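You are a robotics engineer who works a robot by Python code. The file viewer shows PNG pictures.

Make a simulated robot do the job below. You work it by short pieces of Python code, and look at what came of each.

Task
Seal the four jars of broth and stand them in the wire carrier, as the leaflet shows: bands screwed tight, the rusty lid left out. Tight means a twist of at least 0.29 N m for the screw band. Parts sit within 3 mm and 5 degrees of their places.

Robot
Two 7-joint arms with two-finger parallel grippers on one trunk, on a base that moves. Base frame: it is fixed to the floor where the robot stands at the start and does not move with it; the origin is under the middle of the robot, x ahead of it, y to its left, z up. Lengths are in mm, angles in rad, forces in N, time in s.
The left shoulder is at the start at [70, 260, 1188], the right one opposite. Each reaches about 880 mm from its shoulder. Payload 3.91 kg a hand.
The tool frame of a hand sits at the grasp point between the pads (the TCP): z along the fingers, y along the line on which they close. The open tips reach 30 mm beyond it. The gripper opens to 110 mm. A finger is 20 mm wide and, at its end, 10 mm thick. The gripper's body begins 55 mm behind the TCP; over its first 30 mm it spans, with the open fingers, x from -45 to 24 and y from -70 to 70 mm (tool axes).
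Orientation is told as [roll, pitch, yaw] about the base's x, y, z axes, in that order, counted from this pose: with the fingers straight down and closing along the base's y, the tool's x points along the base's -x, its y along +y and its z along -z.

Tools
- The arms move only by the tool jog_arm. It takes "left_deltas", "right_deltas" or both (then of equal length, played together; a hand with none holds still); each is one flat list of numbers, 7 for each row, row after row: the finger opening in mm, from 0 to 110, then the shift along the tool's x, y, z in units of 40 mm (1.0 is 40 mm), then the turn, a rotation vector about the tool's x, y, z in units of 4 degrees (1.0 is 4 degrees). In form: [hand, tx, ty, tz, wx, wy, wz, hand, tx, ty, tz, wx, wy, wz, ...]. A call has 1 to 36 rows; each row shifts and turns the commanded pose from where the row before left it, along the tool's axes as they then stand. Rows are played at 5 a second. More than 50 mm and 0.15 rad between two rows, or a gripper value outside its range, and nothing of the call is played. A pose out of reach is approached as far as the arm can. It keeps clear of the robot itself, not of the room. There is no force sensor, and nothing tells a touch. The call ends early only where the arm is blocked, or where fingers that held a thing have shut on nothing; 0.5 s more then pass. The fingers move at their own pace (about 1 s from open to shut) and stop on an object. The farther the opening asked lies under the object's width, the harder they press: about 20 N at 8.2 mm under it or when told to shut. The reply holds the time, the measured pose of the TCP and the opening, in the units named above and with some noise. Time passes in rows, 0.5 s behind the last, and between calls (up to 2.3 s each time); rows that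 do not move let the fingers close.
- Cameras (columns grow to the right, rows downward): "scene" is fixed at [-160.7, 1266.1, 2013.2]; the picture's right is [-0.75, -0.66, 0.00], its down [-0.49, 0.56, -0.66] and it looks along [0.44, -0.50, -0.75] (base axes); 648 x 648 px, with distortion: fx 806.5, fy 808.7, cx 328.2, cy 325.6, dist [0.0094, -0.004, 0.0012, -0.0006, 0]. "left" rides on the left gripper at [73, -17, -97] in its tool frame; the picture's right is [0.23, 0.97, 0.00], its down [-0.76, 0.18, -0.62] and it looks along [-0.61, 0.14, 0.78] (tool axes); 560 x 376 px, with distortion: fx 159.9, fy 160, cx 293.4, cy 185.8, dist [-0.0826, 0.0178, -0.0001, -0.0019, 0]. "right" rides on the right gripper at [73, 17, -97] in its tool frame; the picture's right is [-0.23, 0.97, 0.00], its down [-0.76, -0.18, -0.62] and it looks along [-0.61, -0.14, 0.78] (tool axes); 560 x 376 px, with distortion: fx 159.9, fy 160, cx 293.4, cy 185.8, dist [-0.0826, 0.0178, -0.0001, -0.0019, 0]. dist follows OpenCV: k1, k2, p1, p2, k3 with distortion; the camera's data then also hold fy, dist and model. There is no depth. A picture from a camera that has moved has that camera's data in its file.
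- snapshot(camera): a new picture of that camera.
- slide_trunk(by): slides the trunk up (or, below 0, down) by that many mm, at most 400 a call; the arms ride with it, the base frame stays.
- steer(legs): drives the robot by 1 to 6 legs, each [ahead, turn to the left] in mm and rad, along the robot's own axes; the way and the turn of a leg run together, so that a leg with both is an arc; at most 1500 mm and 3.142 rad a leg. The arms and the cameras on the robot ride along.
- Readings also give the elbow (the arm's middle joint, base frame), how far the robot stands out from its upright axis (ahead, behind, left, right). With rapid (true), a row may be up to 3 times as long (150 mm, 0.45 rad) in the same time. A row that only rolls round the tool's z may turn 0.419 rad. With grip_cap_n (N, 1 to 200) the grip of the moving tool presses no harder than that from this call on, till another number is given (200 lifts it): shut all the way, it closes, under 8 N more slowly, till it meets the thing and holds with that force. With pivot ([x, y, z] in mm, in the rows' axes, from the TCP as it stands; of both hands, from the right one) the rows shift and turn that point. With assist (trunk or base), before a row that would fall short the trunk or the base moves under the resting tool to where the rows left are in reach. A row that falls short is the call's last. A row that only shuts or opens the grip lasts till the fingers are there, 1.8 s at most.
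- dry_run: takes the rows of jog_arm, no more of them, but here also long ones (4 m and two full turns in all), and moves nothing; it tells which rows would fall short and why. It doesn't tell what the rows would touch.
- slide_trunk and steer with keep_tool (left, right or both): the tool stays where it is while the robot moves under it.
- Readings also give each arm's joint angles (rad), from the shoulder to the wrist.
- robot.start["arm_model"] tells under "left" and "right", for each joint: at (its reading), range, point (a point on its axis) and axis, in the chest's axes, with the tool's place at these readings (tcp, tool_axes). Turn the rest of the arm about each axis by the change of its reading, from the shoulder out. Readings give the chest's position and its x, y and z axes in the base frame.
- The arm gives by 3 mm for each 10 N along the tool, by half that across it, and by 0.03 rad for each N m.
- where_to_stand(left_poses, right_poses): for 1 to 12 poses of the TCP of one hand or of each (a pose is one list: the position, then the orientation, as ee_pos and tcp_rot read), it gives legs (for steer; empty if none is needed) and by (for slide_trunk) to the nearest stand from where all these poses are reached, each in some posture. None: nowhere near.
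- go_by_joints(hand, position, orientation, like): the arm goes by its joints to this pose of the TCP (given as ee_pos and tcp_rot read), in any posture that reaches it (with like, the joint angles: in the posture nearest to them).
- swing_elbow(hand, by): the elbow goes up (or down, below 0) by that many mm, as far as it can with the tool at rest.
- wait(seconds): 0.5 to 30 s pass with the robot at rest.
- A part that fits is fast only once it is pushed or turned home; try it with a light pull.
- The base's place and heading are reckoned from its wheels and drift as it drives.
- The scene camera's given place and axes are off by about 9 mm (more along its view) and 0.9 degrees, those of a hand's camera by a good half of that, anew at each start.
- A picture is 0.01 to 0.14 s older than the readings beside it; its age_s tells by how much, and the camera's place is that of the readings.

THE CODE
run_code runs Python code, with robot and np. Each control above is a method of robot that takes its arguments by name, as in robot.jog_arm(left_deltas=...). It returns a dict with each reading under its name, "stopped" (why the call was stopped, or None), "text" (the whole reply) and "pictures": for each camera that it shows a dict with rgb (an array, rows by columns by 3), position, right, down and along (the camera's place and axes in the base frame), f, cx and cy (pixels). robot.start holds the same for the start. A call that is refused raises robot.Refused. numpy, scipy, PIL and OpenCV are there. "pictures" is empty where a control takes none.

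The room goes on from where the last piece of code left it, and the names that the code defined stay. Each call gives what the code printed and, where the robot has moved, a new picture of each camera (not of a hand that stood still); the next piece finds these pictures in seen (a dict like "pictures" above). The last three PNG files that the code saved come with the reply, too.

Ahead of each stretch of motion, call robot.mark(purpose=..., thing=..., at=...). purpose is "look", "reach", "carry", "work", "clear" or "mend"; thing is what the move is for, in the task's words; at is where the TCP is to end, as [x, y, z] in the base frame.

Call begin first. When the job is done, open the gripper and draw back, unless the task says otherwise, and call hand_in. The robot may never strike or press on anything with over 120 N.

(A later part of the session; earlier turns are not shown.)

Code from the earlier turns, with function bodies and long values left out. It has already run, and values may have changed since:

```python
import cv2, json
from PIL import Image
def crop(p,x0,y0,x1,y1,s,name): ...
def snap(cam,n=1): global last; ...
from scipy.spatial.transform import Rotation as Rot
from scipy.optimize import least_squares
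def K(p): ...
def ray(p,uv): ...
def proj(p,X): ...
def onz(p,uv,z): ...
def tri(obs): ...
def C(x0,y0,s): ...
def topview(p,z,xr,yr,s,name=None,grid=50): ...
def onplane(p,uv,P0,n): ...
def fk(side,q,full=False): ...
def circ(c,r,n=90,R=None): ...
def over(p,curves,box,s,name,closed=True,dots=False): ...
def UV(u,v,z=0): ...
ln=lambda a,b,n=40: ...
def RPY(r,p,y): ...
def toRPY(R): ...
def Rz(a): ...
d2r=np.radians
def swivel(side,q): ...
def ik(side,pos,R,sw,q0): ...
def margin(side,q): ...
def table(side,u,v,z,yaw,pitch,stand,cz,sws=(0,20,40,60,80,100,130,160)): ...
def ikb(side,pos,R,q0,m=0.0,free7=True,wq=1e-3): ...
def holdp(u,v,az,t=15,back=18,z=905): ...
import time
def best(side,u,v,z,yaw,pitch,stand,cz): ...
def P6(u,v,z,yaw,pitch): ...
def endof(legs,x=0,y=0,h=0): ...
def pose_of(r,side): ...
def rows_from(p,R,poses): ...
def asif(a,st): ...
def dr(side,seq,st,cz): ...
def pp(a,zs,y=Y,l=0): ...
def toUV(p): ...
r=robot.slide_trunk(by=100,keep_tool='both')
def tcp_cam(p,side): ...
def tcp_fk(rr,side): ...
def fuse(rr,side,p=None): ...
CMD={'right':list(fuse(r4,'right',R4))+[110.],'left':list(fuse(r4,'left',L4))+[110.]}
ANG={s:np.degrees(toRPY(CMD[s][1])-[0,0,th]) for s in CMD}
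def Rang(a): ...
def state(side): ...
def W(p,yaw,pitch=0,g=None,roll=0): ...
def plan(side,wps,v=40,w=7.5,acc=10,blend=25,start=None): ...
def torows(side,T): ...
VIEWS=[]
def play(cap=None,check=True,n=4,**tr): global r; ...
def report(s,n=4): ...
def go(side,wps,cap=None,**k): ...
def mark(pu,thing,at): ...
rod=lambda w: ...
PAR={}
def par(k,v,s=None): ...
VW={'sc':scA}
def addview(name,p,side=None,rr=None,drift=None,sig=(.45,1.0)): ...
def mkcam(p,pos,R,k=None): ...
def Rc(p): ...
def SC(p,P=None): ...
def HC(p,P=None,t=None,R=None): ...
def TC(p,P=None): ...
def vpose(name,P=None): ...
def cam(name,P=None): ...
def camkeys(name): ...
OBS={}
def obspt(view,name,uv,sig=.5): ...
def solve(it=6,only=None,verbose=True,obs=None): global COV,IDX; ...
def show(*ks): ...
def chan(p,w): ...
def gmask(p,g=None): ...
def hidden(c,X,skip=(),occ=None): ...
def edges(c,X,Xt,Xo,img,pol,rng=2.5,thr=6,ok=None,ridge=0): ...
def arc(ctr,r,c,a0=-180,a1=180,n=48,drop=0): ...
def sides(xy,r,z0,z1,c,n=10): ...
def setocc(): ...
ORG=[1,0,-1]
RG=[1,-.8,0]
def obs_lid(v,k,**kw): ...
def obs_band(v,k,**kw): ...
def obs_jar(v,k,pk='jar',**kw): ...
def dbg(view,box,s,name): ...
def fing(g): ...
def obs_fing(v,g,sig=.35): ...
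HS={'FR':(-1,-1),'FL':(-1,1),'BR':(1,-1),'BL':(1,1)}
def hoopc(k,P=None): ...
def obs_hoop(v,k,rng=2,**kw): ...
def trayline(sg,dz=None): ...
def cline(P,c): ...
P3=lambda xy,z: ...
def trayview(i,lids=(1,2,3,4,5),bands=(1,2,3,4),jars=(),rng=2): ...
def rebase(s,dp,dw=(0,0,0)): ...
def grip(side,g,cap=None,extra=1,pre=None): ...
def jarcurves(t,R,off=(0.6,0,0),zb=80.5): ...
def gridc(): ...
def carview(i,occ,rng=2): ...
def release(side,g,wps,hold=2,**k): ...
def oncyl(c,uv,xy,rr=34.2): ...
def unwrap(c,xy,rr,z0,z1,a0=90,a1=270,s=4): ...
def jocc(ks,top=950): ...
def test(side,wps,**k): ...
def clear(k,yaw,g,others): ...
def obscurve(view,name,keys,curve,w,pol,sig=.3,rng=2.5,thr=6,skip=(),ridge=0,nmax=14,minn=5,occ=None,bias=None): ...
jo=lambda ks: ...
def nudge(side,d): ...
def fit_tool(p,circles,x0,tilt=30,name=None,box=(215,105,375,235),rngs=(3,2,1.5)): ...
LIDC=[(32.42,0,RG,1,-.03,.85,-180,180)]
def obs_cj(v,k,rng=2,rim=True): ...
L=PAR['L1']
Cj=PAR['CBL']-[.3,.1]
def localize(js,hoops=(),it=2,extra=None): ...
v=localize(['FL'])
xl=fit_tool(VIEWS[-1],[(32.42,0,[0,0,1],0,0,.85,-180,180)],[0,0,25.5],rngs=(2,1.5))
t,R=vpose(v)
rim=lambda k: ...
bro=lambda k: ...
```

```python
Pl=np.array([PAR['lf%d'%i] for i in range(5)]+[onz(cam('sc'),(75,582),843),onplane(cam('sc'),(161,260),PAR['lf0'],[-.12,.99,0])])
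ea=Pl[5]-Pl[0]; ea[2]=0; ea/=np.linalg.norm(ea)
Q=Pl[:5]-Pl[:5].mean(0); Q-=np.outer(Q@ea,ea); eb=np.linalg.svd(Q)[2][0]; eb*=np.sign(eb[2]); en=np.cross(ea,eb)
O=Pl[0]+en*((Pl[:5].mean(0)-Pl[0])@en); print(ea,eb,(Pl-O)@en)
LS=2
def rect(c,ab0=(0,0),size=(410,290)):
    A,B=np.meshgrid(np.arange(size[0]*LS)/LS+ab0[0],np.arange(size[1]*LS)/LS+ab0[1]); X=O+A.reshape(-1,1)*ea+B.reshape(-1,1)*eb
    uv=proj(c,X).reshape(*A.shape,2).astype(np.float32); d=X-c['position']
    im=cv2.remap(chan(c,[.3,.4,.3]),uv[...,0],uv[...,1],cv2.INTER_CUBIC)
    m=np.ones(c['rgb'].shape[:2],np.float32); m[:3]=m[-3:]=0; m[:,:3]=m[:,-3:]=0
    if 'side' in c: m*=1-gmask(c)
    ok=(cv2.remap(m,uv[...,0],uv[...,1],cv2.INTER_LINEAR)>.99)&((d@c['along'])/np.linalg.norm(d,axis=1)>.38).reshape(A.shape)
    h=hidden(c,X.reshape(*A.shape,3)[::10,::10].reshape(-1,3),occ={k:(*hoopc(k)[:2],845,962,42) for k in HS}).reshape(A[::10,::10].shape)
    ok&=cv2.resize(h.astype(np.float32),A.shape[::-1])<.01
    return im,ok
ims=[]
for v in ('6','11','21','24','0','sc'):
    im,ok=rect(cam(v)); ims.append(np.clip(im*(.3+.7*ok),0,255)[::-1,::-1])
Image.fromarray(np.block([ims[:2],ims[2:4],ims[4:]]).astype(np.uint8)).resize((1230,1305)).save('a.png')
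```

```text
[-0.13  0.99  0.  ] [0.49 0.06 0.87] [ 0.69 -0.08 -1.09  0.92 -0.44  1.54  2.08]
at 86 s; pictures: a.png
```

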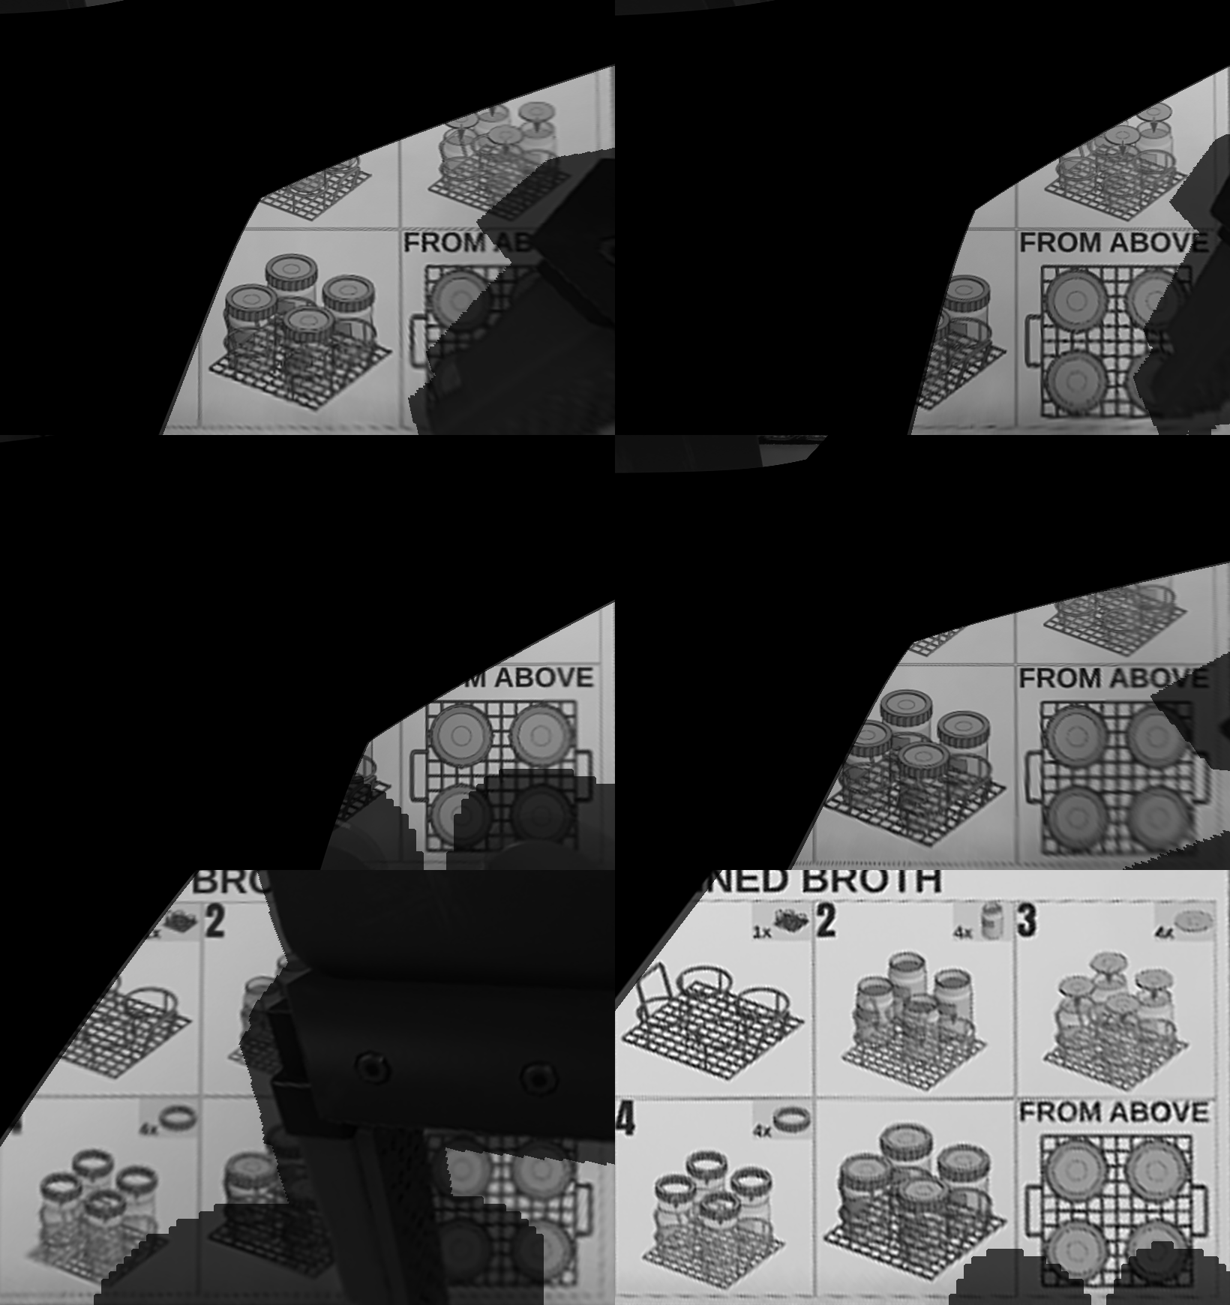

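```python
FT=[(410-x/1.5,290-y/1.5) for x,y in [(461,300),(541,300),(461,381),(541,381),(420,340),(585,340),(420,242),(460,242),(505,242),(570,242),(291,270),(349,293),(251,301),(308,323),(375,352),(315,395),(228,368),(445,190),(510,205),(555,175),(312,205),(355,175),(245,188),(92,297),(135,315),(60,322),(110,400),(45,390),(155,375),(110,195),(35,168),(170,150)]]
FT=[(round(a),round(b)) for a,b in FT]; HWp=17*LS
par('lp',[0,0,0],[5,20,20])
def lfX(j,P): a,b=P['f%d'%j]; return O+a*ea+b*eb+en*(P['lp'][0]+P['lp'][1]*(a-150)/1e3+P['lp'][2]*(b-100)/1e3)
def prep(im,ok):
    w=ok.astype(np.float32); l=np.log(np.maximum(im,1)+15); lo=cv2.GaussianBlur(l*w,(0,0),14)/(cv2.GaussianBlur(w,(0,0),14)+1e-6)
    return cv2.GaussianBlur(l,(0,0),1.8)-lo,cv2.erode(ok.astype(np.uint8),np.ones((7,7),np.uint8))>0
LV=['sc','0','4','5','6','9','11','14','16','19','21','24','L4','L0','R4']
RC={v:prep(*rect(cam(v))) for v in LV}; TPL={}
def pix(c,X): return np.array([proj(c,X+ea)-proj(c,X),proj(c,X+eb)-proj(c,X)]).T
for j,(a,b) in enumerate(FT):
    par('f%d'%j,[a,b],5); sl=np.s_[b*LS-HWp:b*LS+HWp+1,a*LS-HWp:a*LS+HWp+1]; bs=[]
    for v in LV:
        if RC[v][1][sl].mean()>.98: bs.append((np.linalg.svd(pix(cam(v),lfX(j,PAR)))[1][1],v))
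    if bs: TPL[j]=RC[max(bs)[1]][0][sl].copy()
def obs_leaf(v,rc_=None,c=None,m=8):
    c=c or cam(v); im,ok=rc_ or prep(*rect(c)); im=np.pad(im,m); ok=np.pad(ok,m); n=0
    for j,T in TPL.items():
        a,b=FT[j]; sl=np.s_[b*LS-HWp:b*LS+HWp+1+2*m,a*LS-HWp:a*LS+HWp+1+2*m]; mk=ok[sl][m:-m,m:-m]
        if mk.mean()<.7: continue
        s=cv2.matchTemplate(im[sl],T,cv2.TM_CCOEFF_NORMED,mask=mk.astype(np.float32)); y,x=np.unravel_index(np.nanargmax(s),s.shape)
        if s[y,x]<.8 or not(0<x<2*m and 0<y<2*m): continue
        Hh=np.array([[s[y,x+1]+s[y,x-1]-2*s[y,x],(s[y+1,x+1]+s[y-1,x-1]-s[y+1,x-1]-s[y-1,x+1])/4],[0,s[y+1,x]+s[y-1,x]-2*s[y,x]]]); Hh[1,0]=Hh[0,1]
        d=(np.array([x-m,y-m])-np.linalg.solve(Hh,[(s[y,x+1]-s[y,x-1])/2,(s[y+1,x]-s[y-1,x])/2]))/LS
        uv=proj(c,O+(a+d[0])*ea+(b+d[1])*eb); n+=1
        OBS[v,'f%d'%j]=(camkeys(v)+['f%d'%j,'lp'],lambda P,j=j,uv=uv:(proj(cam(v,P),lfX(j,P))-uv)/.18)
    return n
print({v:obs_leaf(v,RC[v]) for v in LV})
t0=time.time(); solve(4); print(time.time()-t0)
print({v:round(float(np.sqrt(np.mean([OBS[k][1](PAR)**2 for k in OBS if k[0]==v and k[1][0]=='f' and k[1][1].isdigit()])))*.18,2) for v in LV})
show('sc','mright','kright','mleft','car','hoop','jar','cz','lid',*['C'+k for k in HS],*['v%d'%j for j in (4,5,6,9,11,14,16,19,21,24)])
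for k in HS: print(k,toUV(P3(PAR['C'+k],0)),toUV(P3(PAR['C'+k]-hoopc(k)[:2],0)))
xl=fit_tool(VIEWS[23],LIDC,[0,0,25.7]); t,R=vpose('24'); print('lid - jar',toUV(t+R@xl[:3]-P3(PAR['CBL'],PAR['jar'][4]+PAR['cz'][0])))
```

```text
code54:9: RuntimeWarning: overflow encountered in cast
  uv=proj(c,X).reshape(*A.shape,2).astype(np.float32); d=X-c['position']
{'sc': 31, '0': 8, '4': 12, '5': 8, '6': 13, '9': 10, '11': 11, '14': 3, '16': 7, '19': 4, '21': 5, '24': 18, 'L4': 7, 'L0': 7, 'R4': 2}
rms 0.439 8242 step 0.093
3.554006576538086
{'sc': 0.04, '0': 0.07, '4': 0.03, '5': 0.03, '6': 0.04, '9': 0.02, '11': 0.04, '14': 0.03, '16': 0.03, '19': 0.04, '21': 0.03, '24': 0.04, 'L4': 0.07, 'L0': 0.08, 'R4': 0.08}
sc [ 3.12 12.83 10.06 -3.44  7.26 -5.87] +- [0.9  0.7  1.29 0.6  0.75 0.47]
mright [ 1.65 -0.37  3.84 -4.5   1.45 -5.49] +- [0.22 0.11 0.36 0.41 0.77 0.54]
kright [-0.34 -0.54 -0.07] +- [0.09 0.14 0.1 ]
mleft [ 3.1  -0.2   0.01  4.02 -5.86 -4.86] +- [0.3  0.22 0.42 0.74 1.19 0.9 ]
car [382.32 828.62 156.82] +- [0.17 0.21 1.2 ]
hoop [880.24  49.96  37.89] +- [0.39 0.07 0.06]
jar [853.68  30.9  937.5   28.18 953.08  31.55] +- [0.44 0.1  0.38 0.08 0.4  0.1 ]
cz [-4.18] +- [0.19]
lid [865.49  32.43   0.83] +- [0.39 0.05 0.17]
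CFR [340.85 773.22] +- [0.2  0.26]
CFL [325.25 870.21] +- [0.21 0.24]
CBR [439.63 787.86] +- [0.17 0.22]
CBL [424.55 885.3 ] +- [0.17 0.22]
v4 [ 0.16 -0.36  0.07  0.22  0.1   0.34] +- [0.17 0.17 0.17 0.78 0.79 0.65]
v5 [-0.09 -0.81 -0.02 -0.22 -0.16 -0.21] +- [0.18 0.19 0.17 0.83 0.74 0.75]
v6 [ 0.42 -0.22  0.29  0.48 -0.57 -0.41] +- [0.18 0.18 0.17 0.81 0.8  0.66]
v9 [0.01 0.27 0.26 0.12 0.13 0.31] +- [0.17 0.16 0.16 0.8  0.79 0.64]
v11 [-0.57  0.02  0.36 -0.18 -0.46  0.11] +- [0.17 0.16 0.16 0.8  0.77 0.62]
v14 [-0.12 -0.12 -0.04 -0.2  -0.1   0.51] +- [0.26 0.23 0.27 0.9  0.83 0.68]
v16 [ 0.16  0.34 -0.12  0.4  -0.1   0.04] +- [0.19 0.2  0.2  0.76 0.72 0.6 ]
v19 [-0.18  0.37  0.08  0.48 -0.16  0.12] +- [0.2  0.2  0.23 0.84 0.8  0.74]
v21 [ 0.    0.48 -0.34  0.03  0.06 -0.03] +- [0.18 0.2  0.22 0.86 0.76 0.68]
v24 [ 0.66  0.03  0.3   0.2   0.01 -0.01] +- [0.18 0.18 0.16 0.77 0.72 0.63]
FR [472.39 700.64   0.  ] [0.39 1.71 0.  ]
FL [474.21 798.86   0.  ] [0.09 0.03 0.  ]
BR [572.2  697.56   0.  ] [0.3  0.75 0.  ]
BL [574.62 796.12   0.  ] [ 0.6  -0.59  0.  ]
in hand [-0.05 -0.01 25.31  5.98  2.81] rms px 0.12 [42]
lid - jar [-0.89  0.42 12.55]
at 86 s; pictures: none, as the robot has not moved
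```

```python
import warnings; warnings.filterwarnings('ignore')
def localize(i=None,full=False):
    i=len(VIEWS)-1 if i is None else i; v=str(i)
    if v not in VW: addview(v,VIEWS[i])
    n=obs_leaf(v); solve(3,only=['v'+v],verbose=False); t,R=vpose(v)
    print('loc',v,n,'corr',PAR['v'+v],'true-cmd uv',toUV(t-VIEWS[i]['cmd'][0]),Rot.from_matrix(R@VIEWS[i]['cmd'][1].T).as_rotvec()*1000); return v,t,R
def shift(side,d):
    a=state(side); a[:3]+=np.array(d,float); return a
ZR=lambda:PAR['jar'][4]+PAR['cz'][0]
e=t+R@xl[:3]-P3(PAR['CBL'],ZR())
play(right=np.array([shift('right',[-e[0],-e[1],-z]) for z in (2.5,6,8.5,10.2,11)]))
v,t,R=localize(); x2=fit_tool(VIEWS[-1],[(32.42,0,[0,0,1],0,0.2,.85,-180,180)],[0,0,25.5],rngs=(2,1.5),name='a.png')
print('lid - jar',toUV(t+R@xl[:3]-P3(PAR['CBL'],ZR())))
```

```text
#25 right t 87.5 uv [574.18 795.7  977.55] err [-0.93 -0.05  1.55] mrad [ 1.07 -1.32 -3.3 ] g 64.2 
    q [ 1.66 -0.19 -2.02  0.96 -1.22  0.33 -1.14] elb [ 512.  572. 1306.] cz 1288.3
loc 25 15 corr [ 0.46  0.13 -0.28 -0.09  0.41  0.51] true-cmd uv [-0.45  0.16  1.27] [ 0.98 -0.9  -2.79]
in hand [-0.35 -0.19 25.04 -7.24 33.26] rms px 0.14 [42]
lid - jar [ 0.05 -0.39  3.06]
at 88 s; pictures: scene, right, a.png
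```

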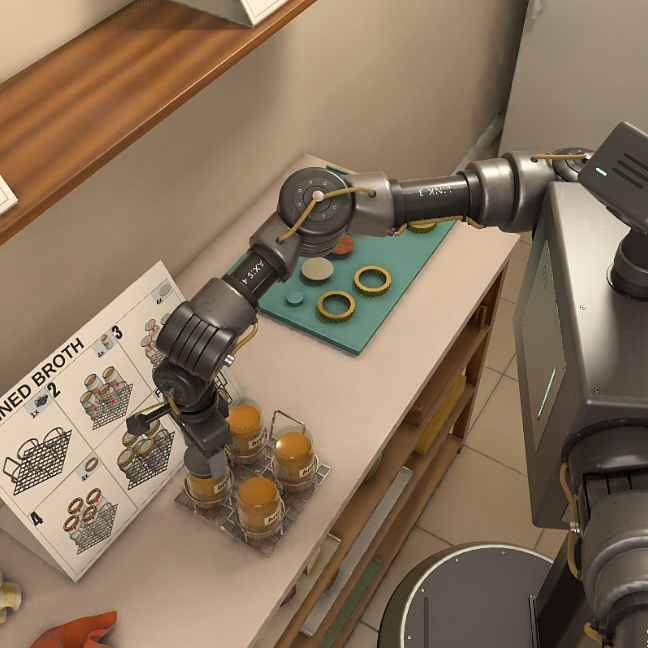

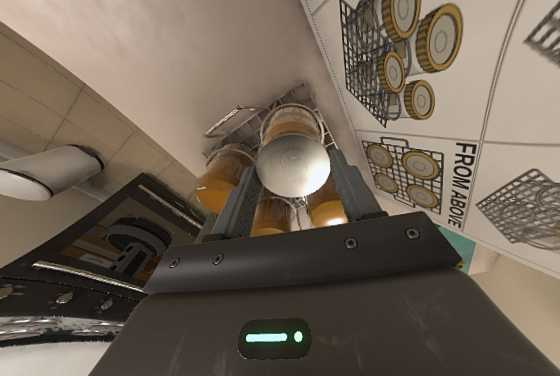

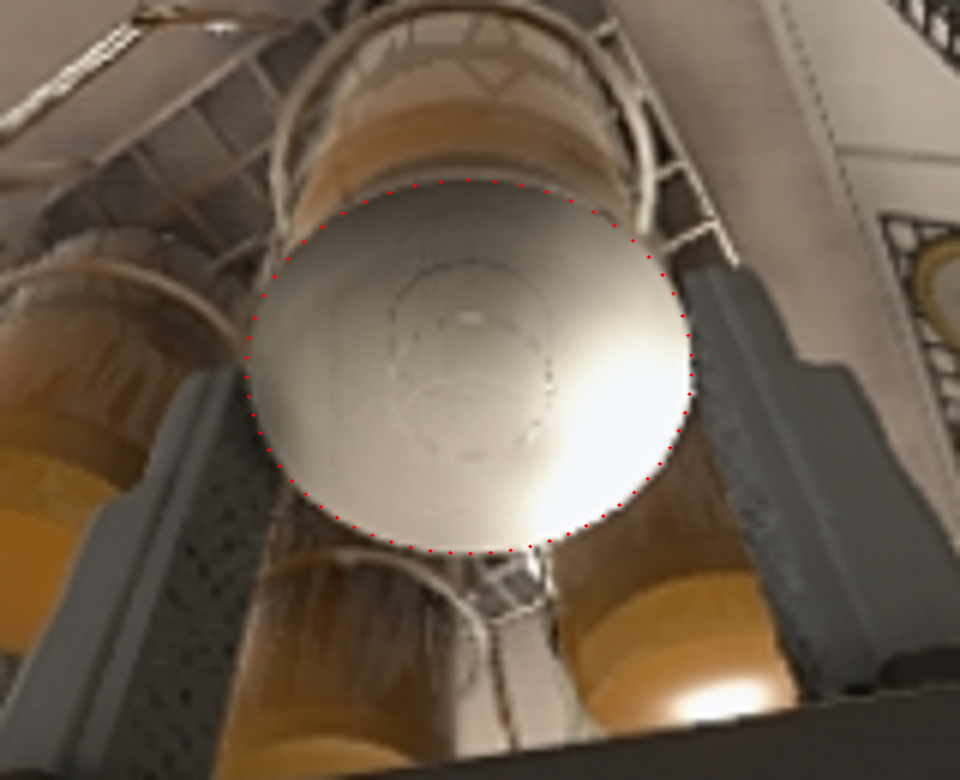

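```python
mark('clear','first clean lid',P3(PAR['CBL'],1000))
release('right',80,[shift('right',[0,0,24])*[1,1,1,1,1,1,np.nan]],acc=10)
v,t,R=localize()
def fit_world(c,circles,X0,name=None,**k):
    t,R=c['tcp'],c['R']; x=fit_tool(c,circles,R.T@(X0-t),name=name,**k); return t+R@x[:3],x
X,x=fit_world(cam(v),[(32.42,0,[0,0,1],1,0.2,.85,-180,180)],P3(PAR['CBL'],ZR()+2),'a.png')
print('lid - jar',toUV(X-P3(PAR['CBL'],ZR())))
s=SC(snap('scene',6)); over(s,[circ(X,32.4,30)],(170,420,260,510),10,'b.png',dots=True)
```

```text
#26 right t 89.1 uv [ 573.56  795.41 1001.34] err [-1.5  -0.45  1.34] mrad [ 0.59 -1.37 -2.56] g 80.5 
    q [ 1.7  -0.18 -2.    0.99 -1.25  0.35 -1.13] elb [ 512.  569. 1322.] cz 1288.2
loc 26 17 corr [ 1.04  0.51 -0.54  0.69 -0.74 -0.27] true-cmd uv [-0.44  0.14  0.79] [ 1.28 -2.11 -2.83]
in hand [  0.2   -0.45  49.12 -15.1  -14.99] rms px 0.16 [52]
lid - jar [-0.19 -0.01  2.77]
at 89 s; pictures: scene, right, a.png, b.png
```

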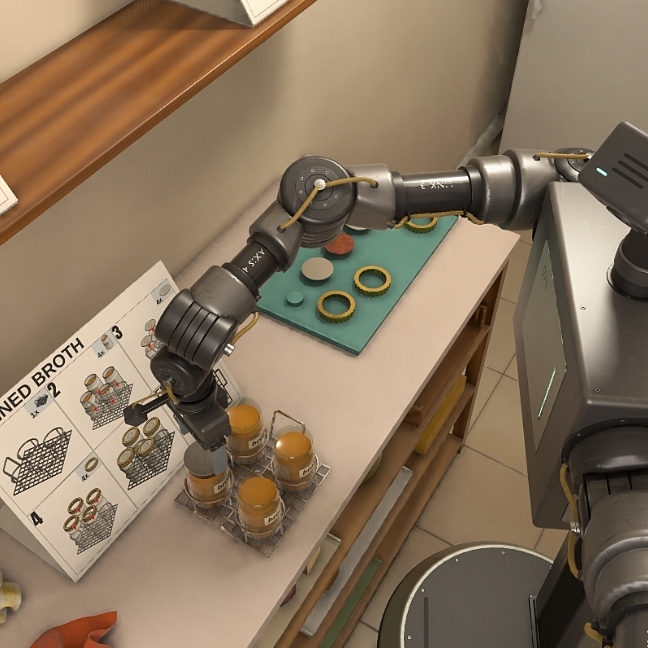

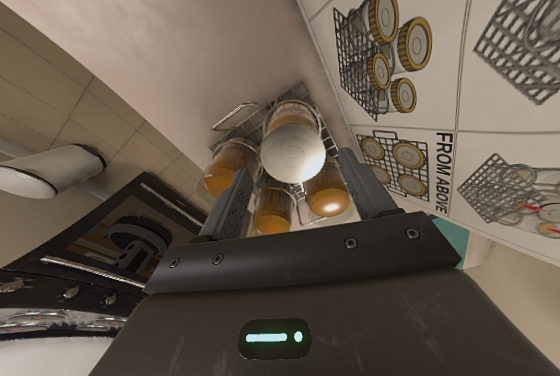

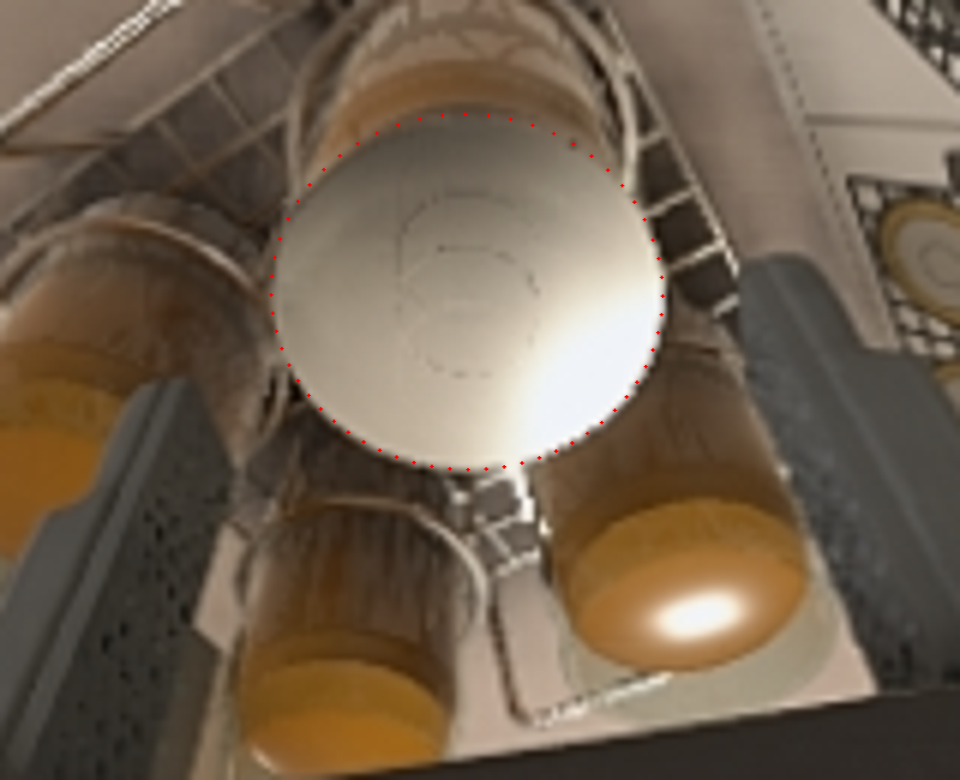

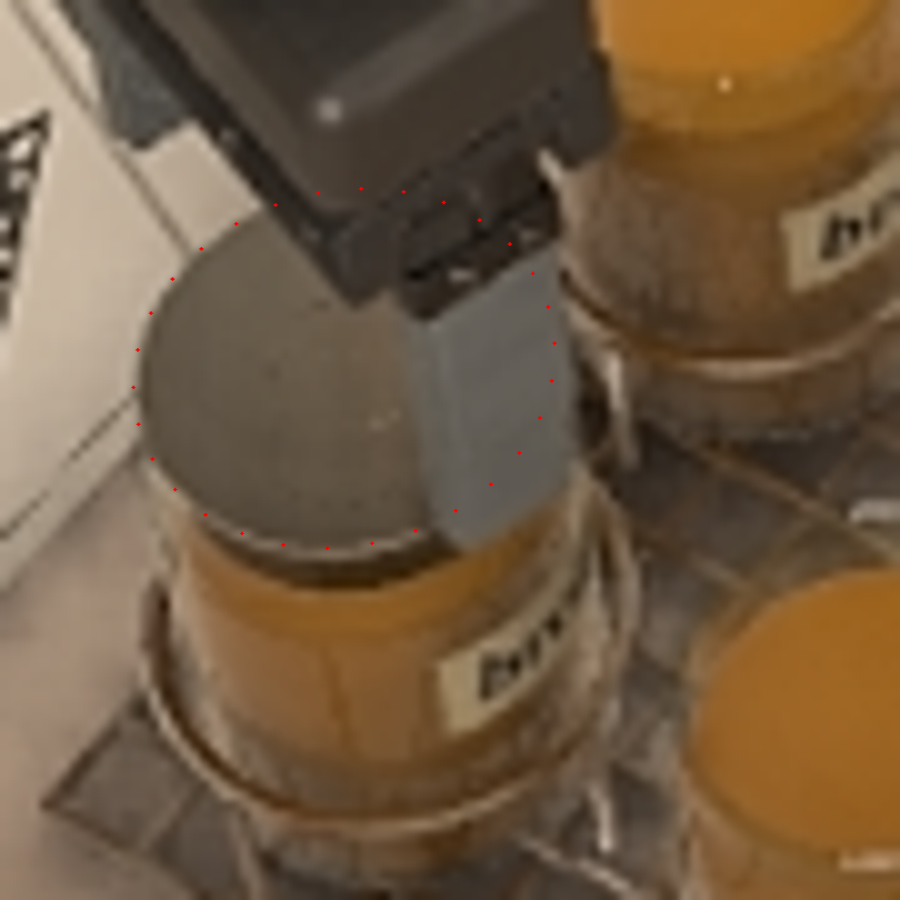

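```python
def reach_lid(k,nm,yaw,via):
    L=PAR[k]; mark('reach',nm,P3(L,891))
    go('right',via+[W(P3(L,925),yaw,0,82),W(P3(L,890.7),yaw)],blend=25,v=46,acc=9)
    return fit_tool(VIEWS[-1],LIDC,[0,0,25.5],tilt=8,name='a.png')
x=reach_lid('L2','second clean lid',-100,[W(UV(580,600,1000),-100)])
VW['sc3']=snap('scene',8)
```

```text
#27 right t 93.2 uv [682.56 276.31 891.62] err [-0.87  0.43  0.92] mrad [-0.53 -0.93 -0.88] g 80.5 
    q [ 1.62  1.07 -2.15  1.63 -1.03 -0.01 -1.97] elb [ 549.  125. 1278.] cz 1285.2
in hand [ 0.23  0.94 25.94  0.42  4.44] rms px 0.13 [60]
at 93 s; pictures: scene, right, a.png
```

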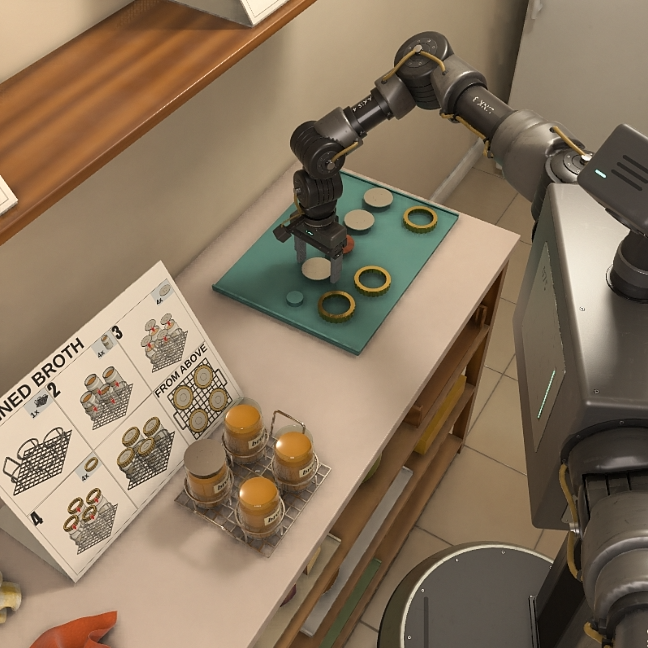

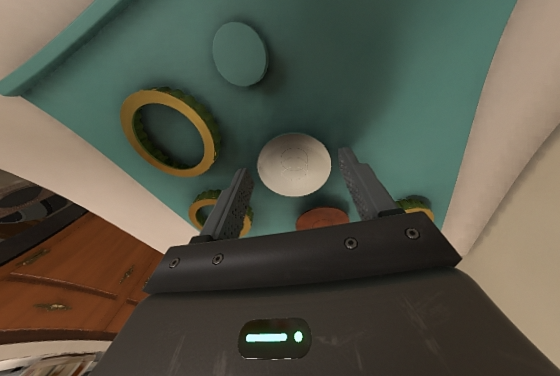

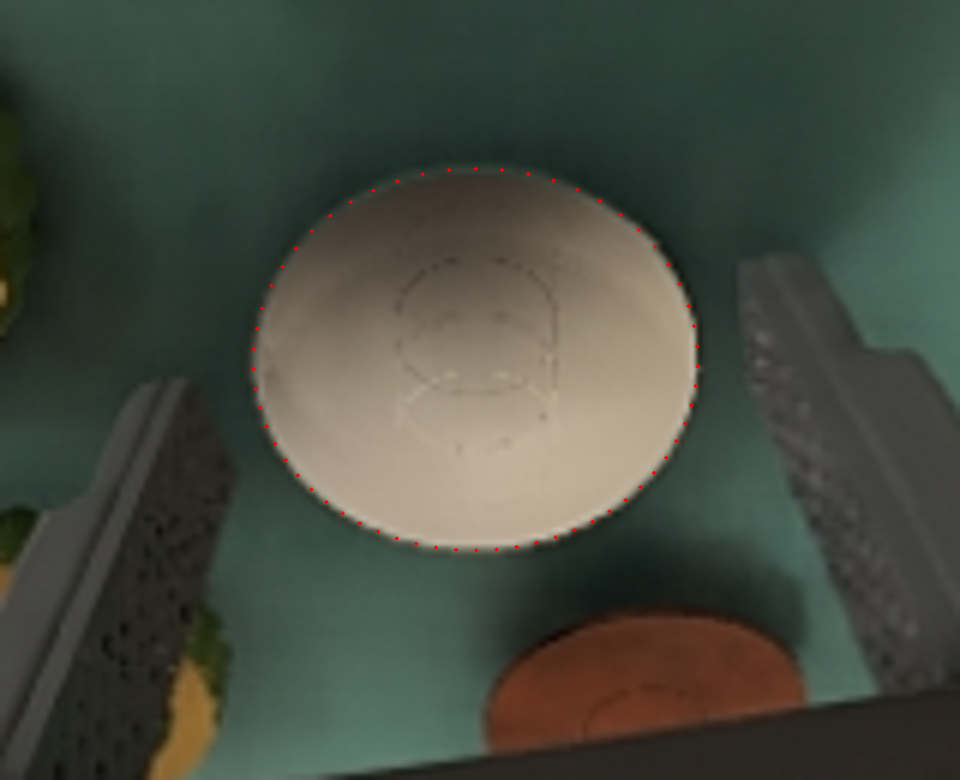

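```python
LIDB=[(32.42,0,[0,0,1],0,0.2,.85,-180,180)]
def carry_lid(k,nm,jar,yaw,via):
    global xl
    grip('right',0,cap=6,extra=0); assert 62<r['right_opening']<66.5
    xl=fit_tool(VIEWS[-1],LIDC,[0,0,25.7],tilt=8); assert abs(xl[0])<2.5
    Cj=PAR['C'+jar]; mark('carry',nm,P3(Cj,976))
    go('right',[W(P3(PAR[k],925),ANG['right'][2])]+via+[W(P3(Cj,1003),yaw),W(P3(Cj,987),yaw)],blend=25,v=44,acc=9)
    v,t,R=localize(); fit_tool(VIEWS[-1],LIDB,xl[:3],rngs=(2,1.5),name='a.png')
    e=t+R@xl[:3]-P3(Cj,ZR()); print('lid - jar',toUV(e)); return e
e=carry_lid('L2','second clean lid','BR',-100,[W(UV(585,560,1003),-100)])
```

```text
#28 right t 94.9 uv [682.87 276.59 891.15] err [-0.61  0.76  0.45] mrad [-0.86 -0.22 -0.83] g 63.9 
    q [ 1.62  1.07 -2.15  1.62 -1.03 -0.01 -1.97] elb [ 548.  123. 1278.] cz 1285.1
in hand [-0.12 -0.04 25.65 -3.48  2.17] rms px 0.07 [43]
#29 right t 98.7 uv [571.49 699.31 987.4 ] err [-1.01  1.59  0.4 ] mrad [-2.57 -0.6  -1.52] g 63.9 
    q [ 1.71  0.12 -1.95  1.48 -1.22  0.17 -1.14] elb [ 570.  477. 1328.] cz 1286.8
loc 29 13 corr [-0.01 -0.31 -0.01  0.17  0.04 -0.5 ] true-cmd uv [-0.77  1.45  0.39] [-2.4  -0.56 -2.02]
in hand [-0.03  0.57 26.03 25.46 10.51] rms px 0.13 [39]
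lid - jar [-0.83  1.28 12.84]
at 99 s; pictures: scene, right, a.png
```

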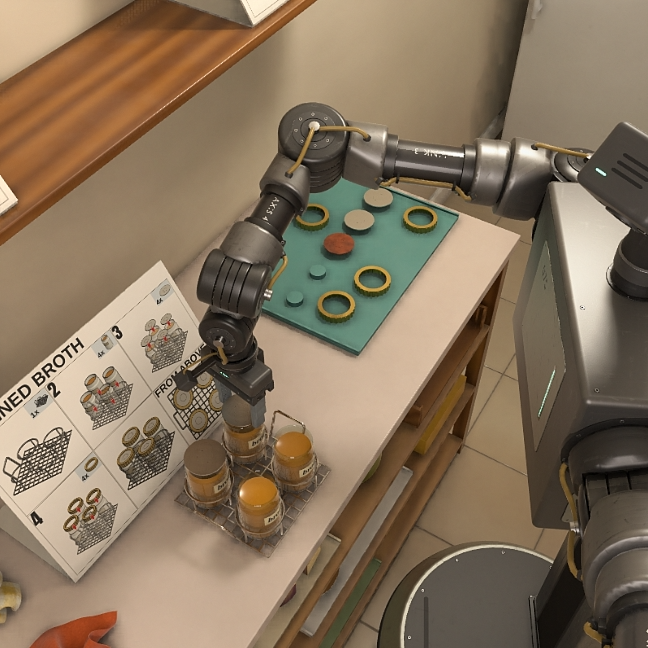

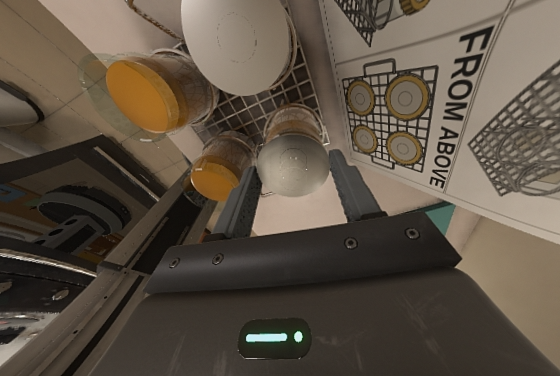

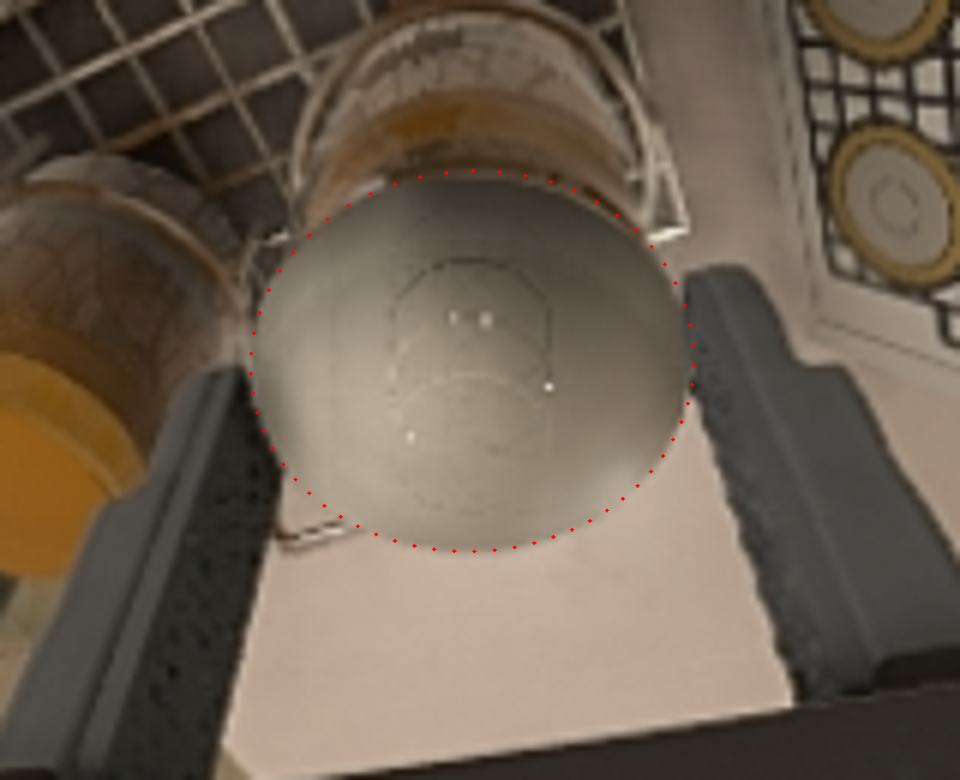

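```python
def set_lid(e,nm,jar):
    d=e[2]-1.6; Cj=PAR['C'+jar]
    play(right=np.array([shift('right',[-e[0],-e[1],-d*f]) for f in (.25,.55,.8,.94,1)]))
    v,t,R=localize(); e2=t+R@xl[:3]-P3(Cj,ZR()); print('lid - jar',toUV(e2)); assert np.hypot(*e2[:2])<1 and e2[2]<4.5
    mark('clear',nm,P3(Cj,1000))
    release('right',81,[shift('right',[0,0,24])*[1,1,1,1,1,1,np.nan]],acc=10)
    v,t,R=localize(); X,x=fit_world(cam(v),LIDB,P3(Cj,ZR()+2),'b.png',tilt=8); print('placed: lid - jar',toUV(X-P3(Cj,ZR())))
set_lid(e,'second clean lid','BR')
rebase('right',[-.55,.5,.3])
x=reach_lid('L4','third clean lid',-115,[W(UV(580,600,995),-100)])
VW['sc4']=snap('scene',8)
```

```text
#30 right t 99.8 uv [572.71 697.17 976.65] err [-0.48  0.81  0.89] mrad [-0.23 -1.55 -1.79] g 63.9 
    q [ 1.69  0.12 -1.96  1.48 -1.21  0.15 -1.15] elb [ 572.  473. 1320.] cz 1286.9
loc 30 13 corr [ 0.02  0.17  0.49 -0.31  0.04  0.14] true-cmd uv [-0.28  1.05  1.38] [-0.54 -1.51 -1.65]
lid - jar [ 0.53 -0.36  2.58]
#31 right t 101.6 uv [ 571.56  696.55 1000.56] err [-1.5   0.01  0.8 ] mrad [ 0.06 -2.21 -1.81] g 80.8 
    q [ 1.73  0.13 -1.94  1.5  -1.24  0.18 -1.13] elb [ 575.  469. 1336.] cz 1286.8
loc 31 13 corr [ 0.68  0.46 -0.22 -0.15  0.09  0.1 ] true-cmd uv [-0.73  0.6   0.58] [-0.09 -2.12 -1.71]
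in hand [ 0.65 -0.07 49.06  1.74 -5.58] rms px 0.13 [51]
placed: lid - jar [ 0.25 -0.05  2.37]
#32 right t 105.8 uv [684.56 100.16 890.97] err [0.79 0.58 0.27] mrad [-3.67 -2.7   0.54] g 80.8 
    q [ 1.57  1.34 -2.11  1.38 -1.04  0.09 -2.19] elb [ 483.   45. 1272.] cz 1287.4
in hand [-0.37 -0.66 25.77  2.82  8.34] rms px 0.07 [60]
at 106 s; pictures: scene, right, b.png, a.png
```

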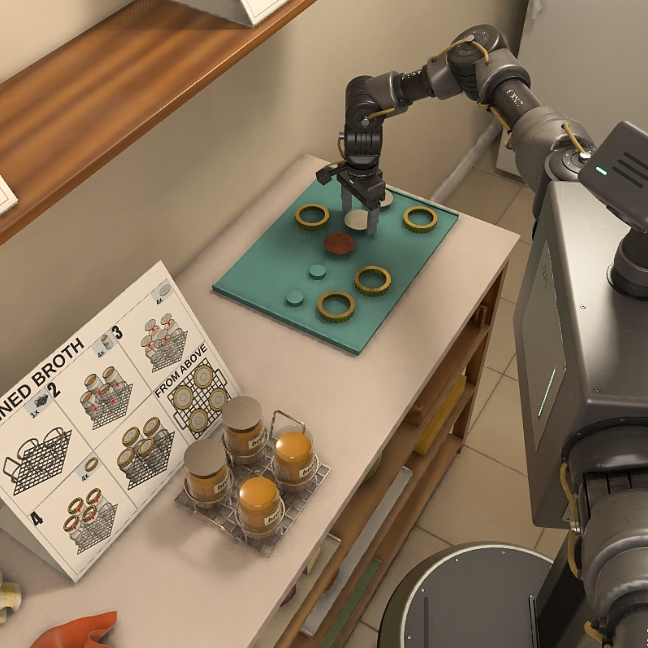

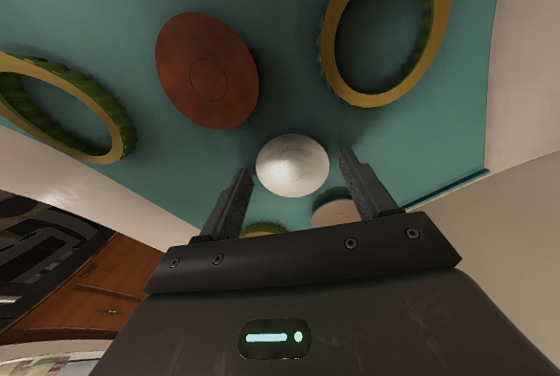

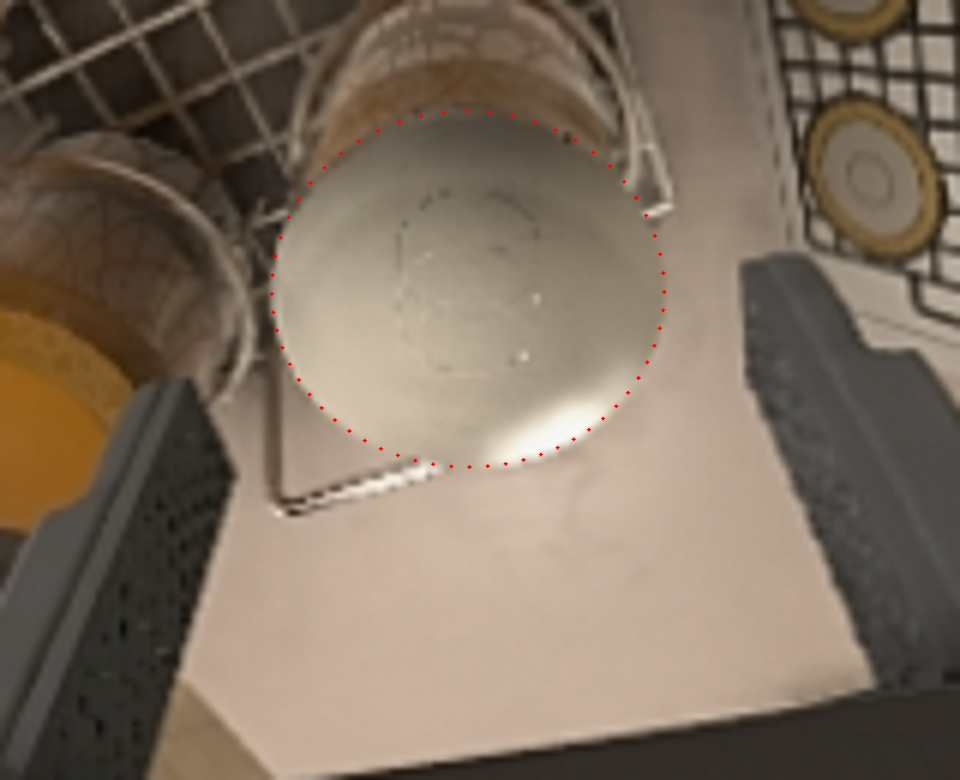

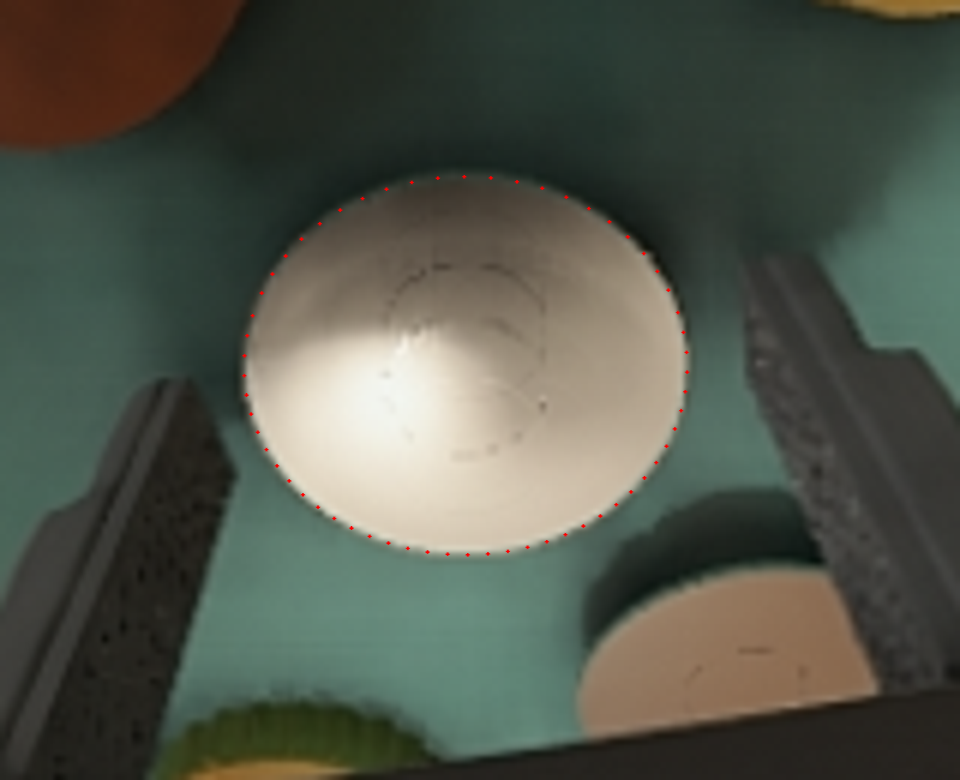

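```python
e=carry_lid('L4','third clean lid','FL',-100,[W(UV(540,570,1003),-100)])
```

```text
#33 right t 107.6 uv [684.97 100.42 890.86] err [1.15 0.9  0.16] mrad [-3.69 -2.26  1.02] g 63.7 
    q [ 1.57  1.34 -2.11  1.38 -1.04  0.1  -2.19] elb [ 488.   46. 1271.] cz 1287.4
in hand [-0.54  0.01 25.68  6.09  4.93] rms px 0.07 [42]
#34 right t 112.6 uv [474.4  798.77 985.79] err [ 0.2  -0.06 -1.21] mrad [-3.23 -0.23 -1.64] g 63.7 
    q [ 1.71 -0.2  -1.96  1.34 -1.2   0.23 -0.95] elb [ 502.  574. 1327.] cz 1287.7
loc 34 5 corr [-0.05  0.3   0.51  0.47 -0.6  -0.42] true-cmd uv [ 0.19  0.21 -0.7 ] [-2.75 -0.83 -2.06]
in hand [ 0.01  0.37 25.58 17.31  4.95] rms px 0.13 [40]
lid - jar [ 0.11 -0.4  11.72]
at 113 s; pictures: scene, right, a.png
```

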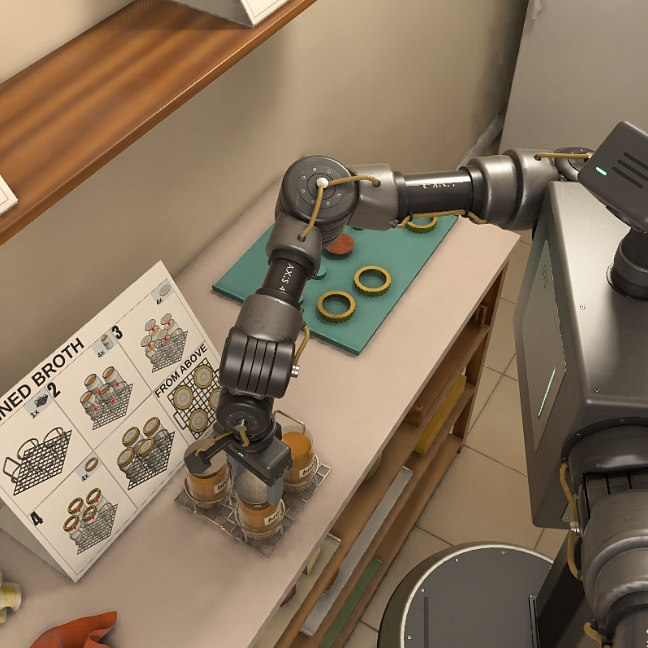

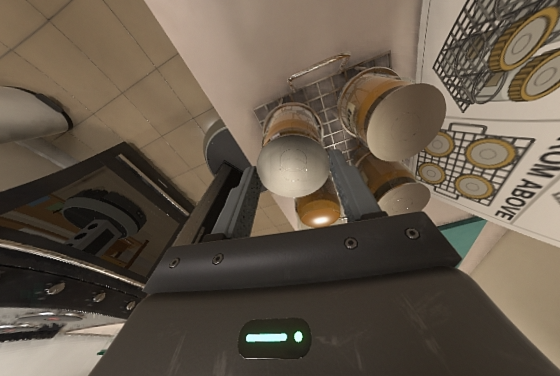

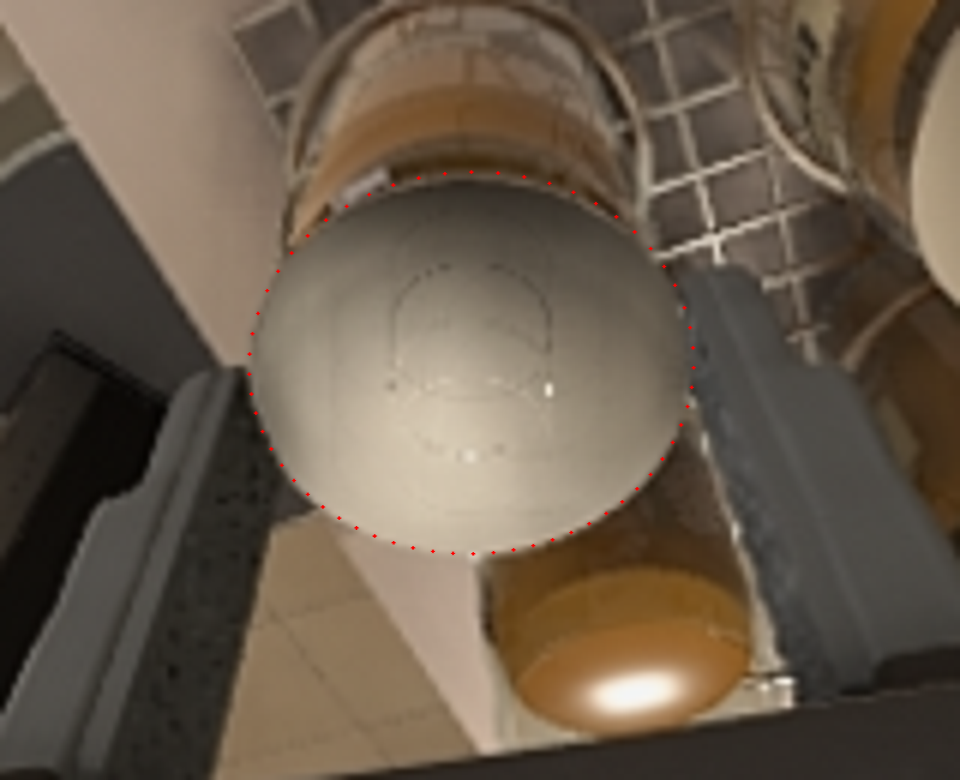

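```python
set_lid(e,'third clean lid','FL')
x=reach_lid('L5','fourth clean lid',-110,[W(UV(525,600,995),-100)])
VW['sc5']=snap('scene',8)
```

```text
#35 right t 113.9 uv [474.17 799.55 977.81] err [0.02 0.3  0.93] mrad [-1.69 -0.92 -2.97] g 63.7 
    q [ 1.69 -0.21 -1.97  1.33 -1.19  0.21 -0.96] elb [ 506.  576. 1322.] cz 1287.7
loc 35 3 corr [-0.06  0.18 -0.31  0.18  0.37  0.18] true-cmd uv [0.04 0.48 0.63] [-1.51 -0.56 -2.79]
lid - jar [-0.14  0.3   2.92]
#36 right t 115.6 uv [ 474.23  800.05 1000.64] err [-0.01  0.8  -0.23] mrad [-0.86 -1.61 -3.12] g 80.6 
    q [ 1.74 -0.2  -1.94  1.35 -1.22  0.24 -0.95] elb [ 505.  574. 1338.] cz 1287.7
loc 36 7 corr [ 0.14 -0.05 -0.05  0.16  0.08 -0.02] true-cmd uv [ 0.27  0.71 -0.28] [-0.7  -1.53 -3.13]
in hand [  0.35  -0.35  48.76   0.62 -14.5 ] rms px 0.15 [48]
placed: lid - jar [-0.07  1.47  2.93]
#37 right t 120.8 uv [683.11  11.45 890.32] err [-0.53 -0.43 -0.38] mrad [ 0.25  4.26 -0.52] g 80.6 
    q [ 1.57  1.37 -2.21  1.12 -0.98  0.26 -2.51] elb [ 473.   38. 1273.] cz 1290.2
in hand [ 0.13 -0.1  25.31 -2.06  0.48] rms px 0.07 [60]
at 121 s; pictures: scene, right, b.png, a.png
```

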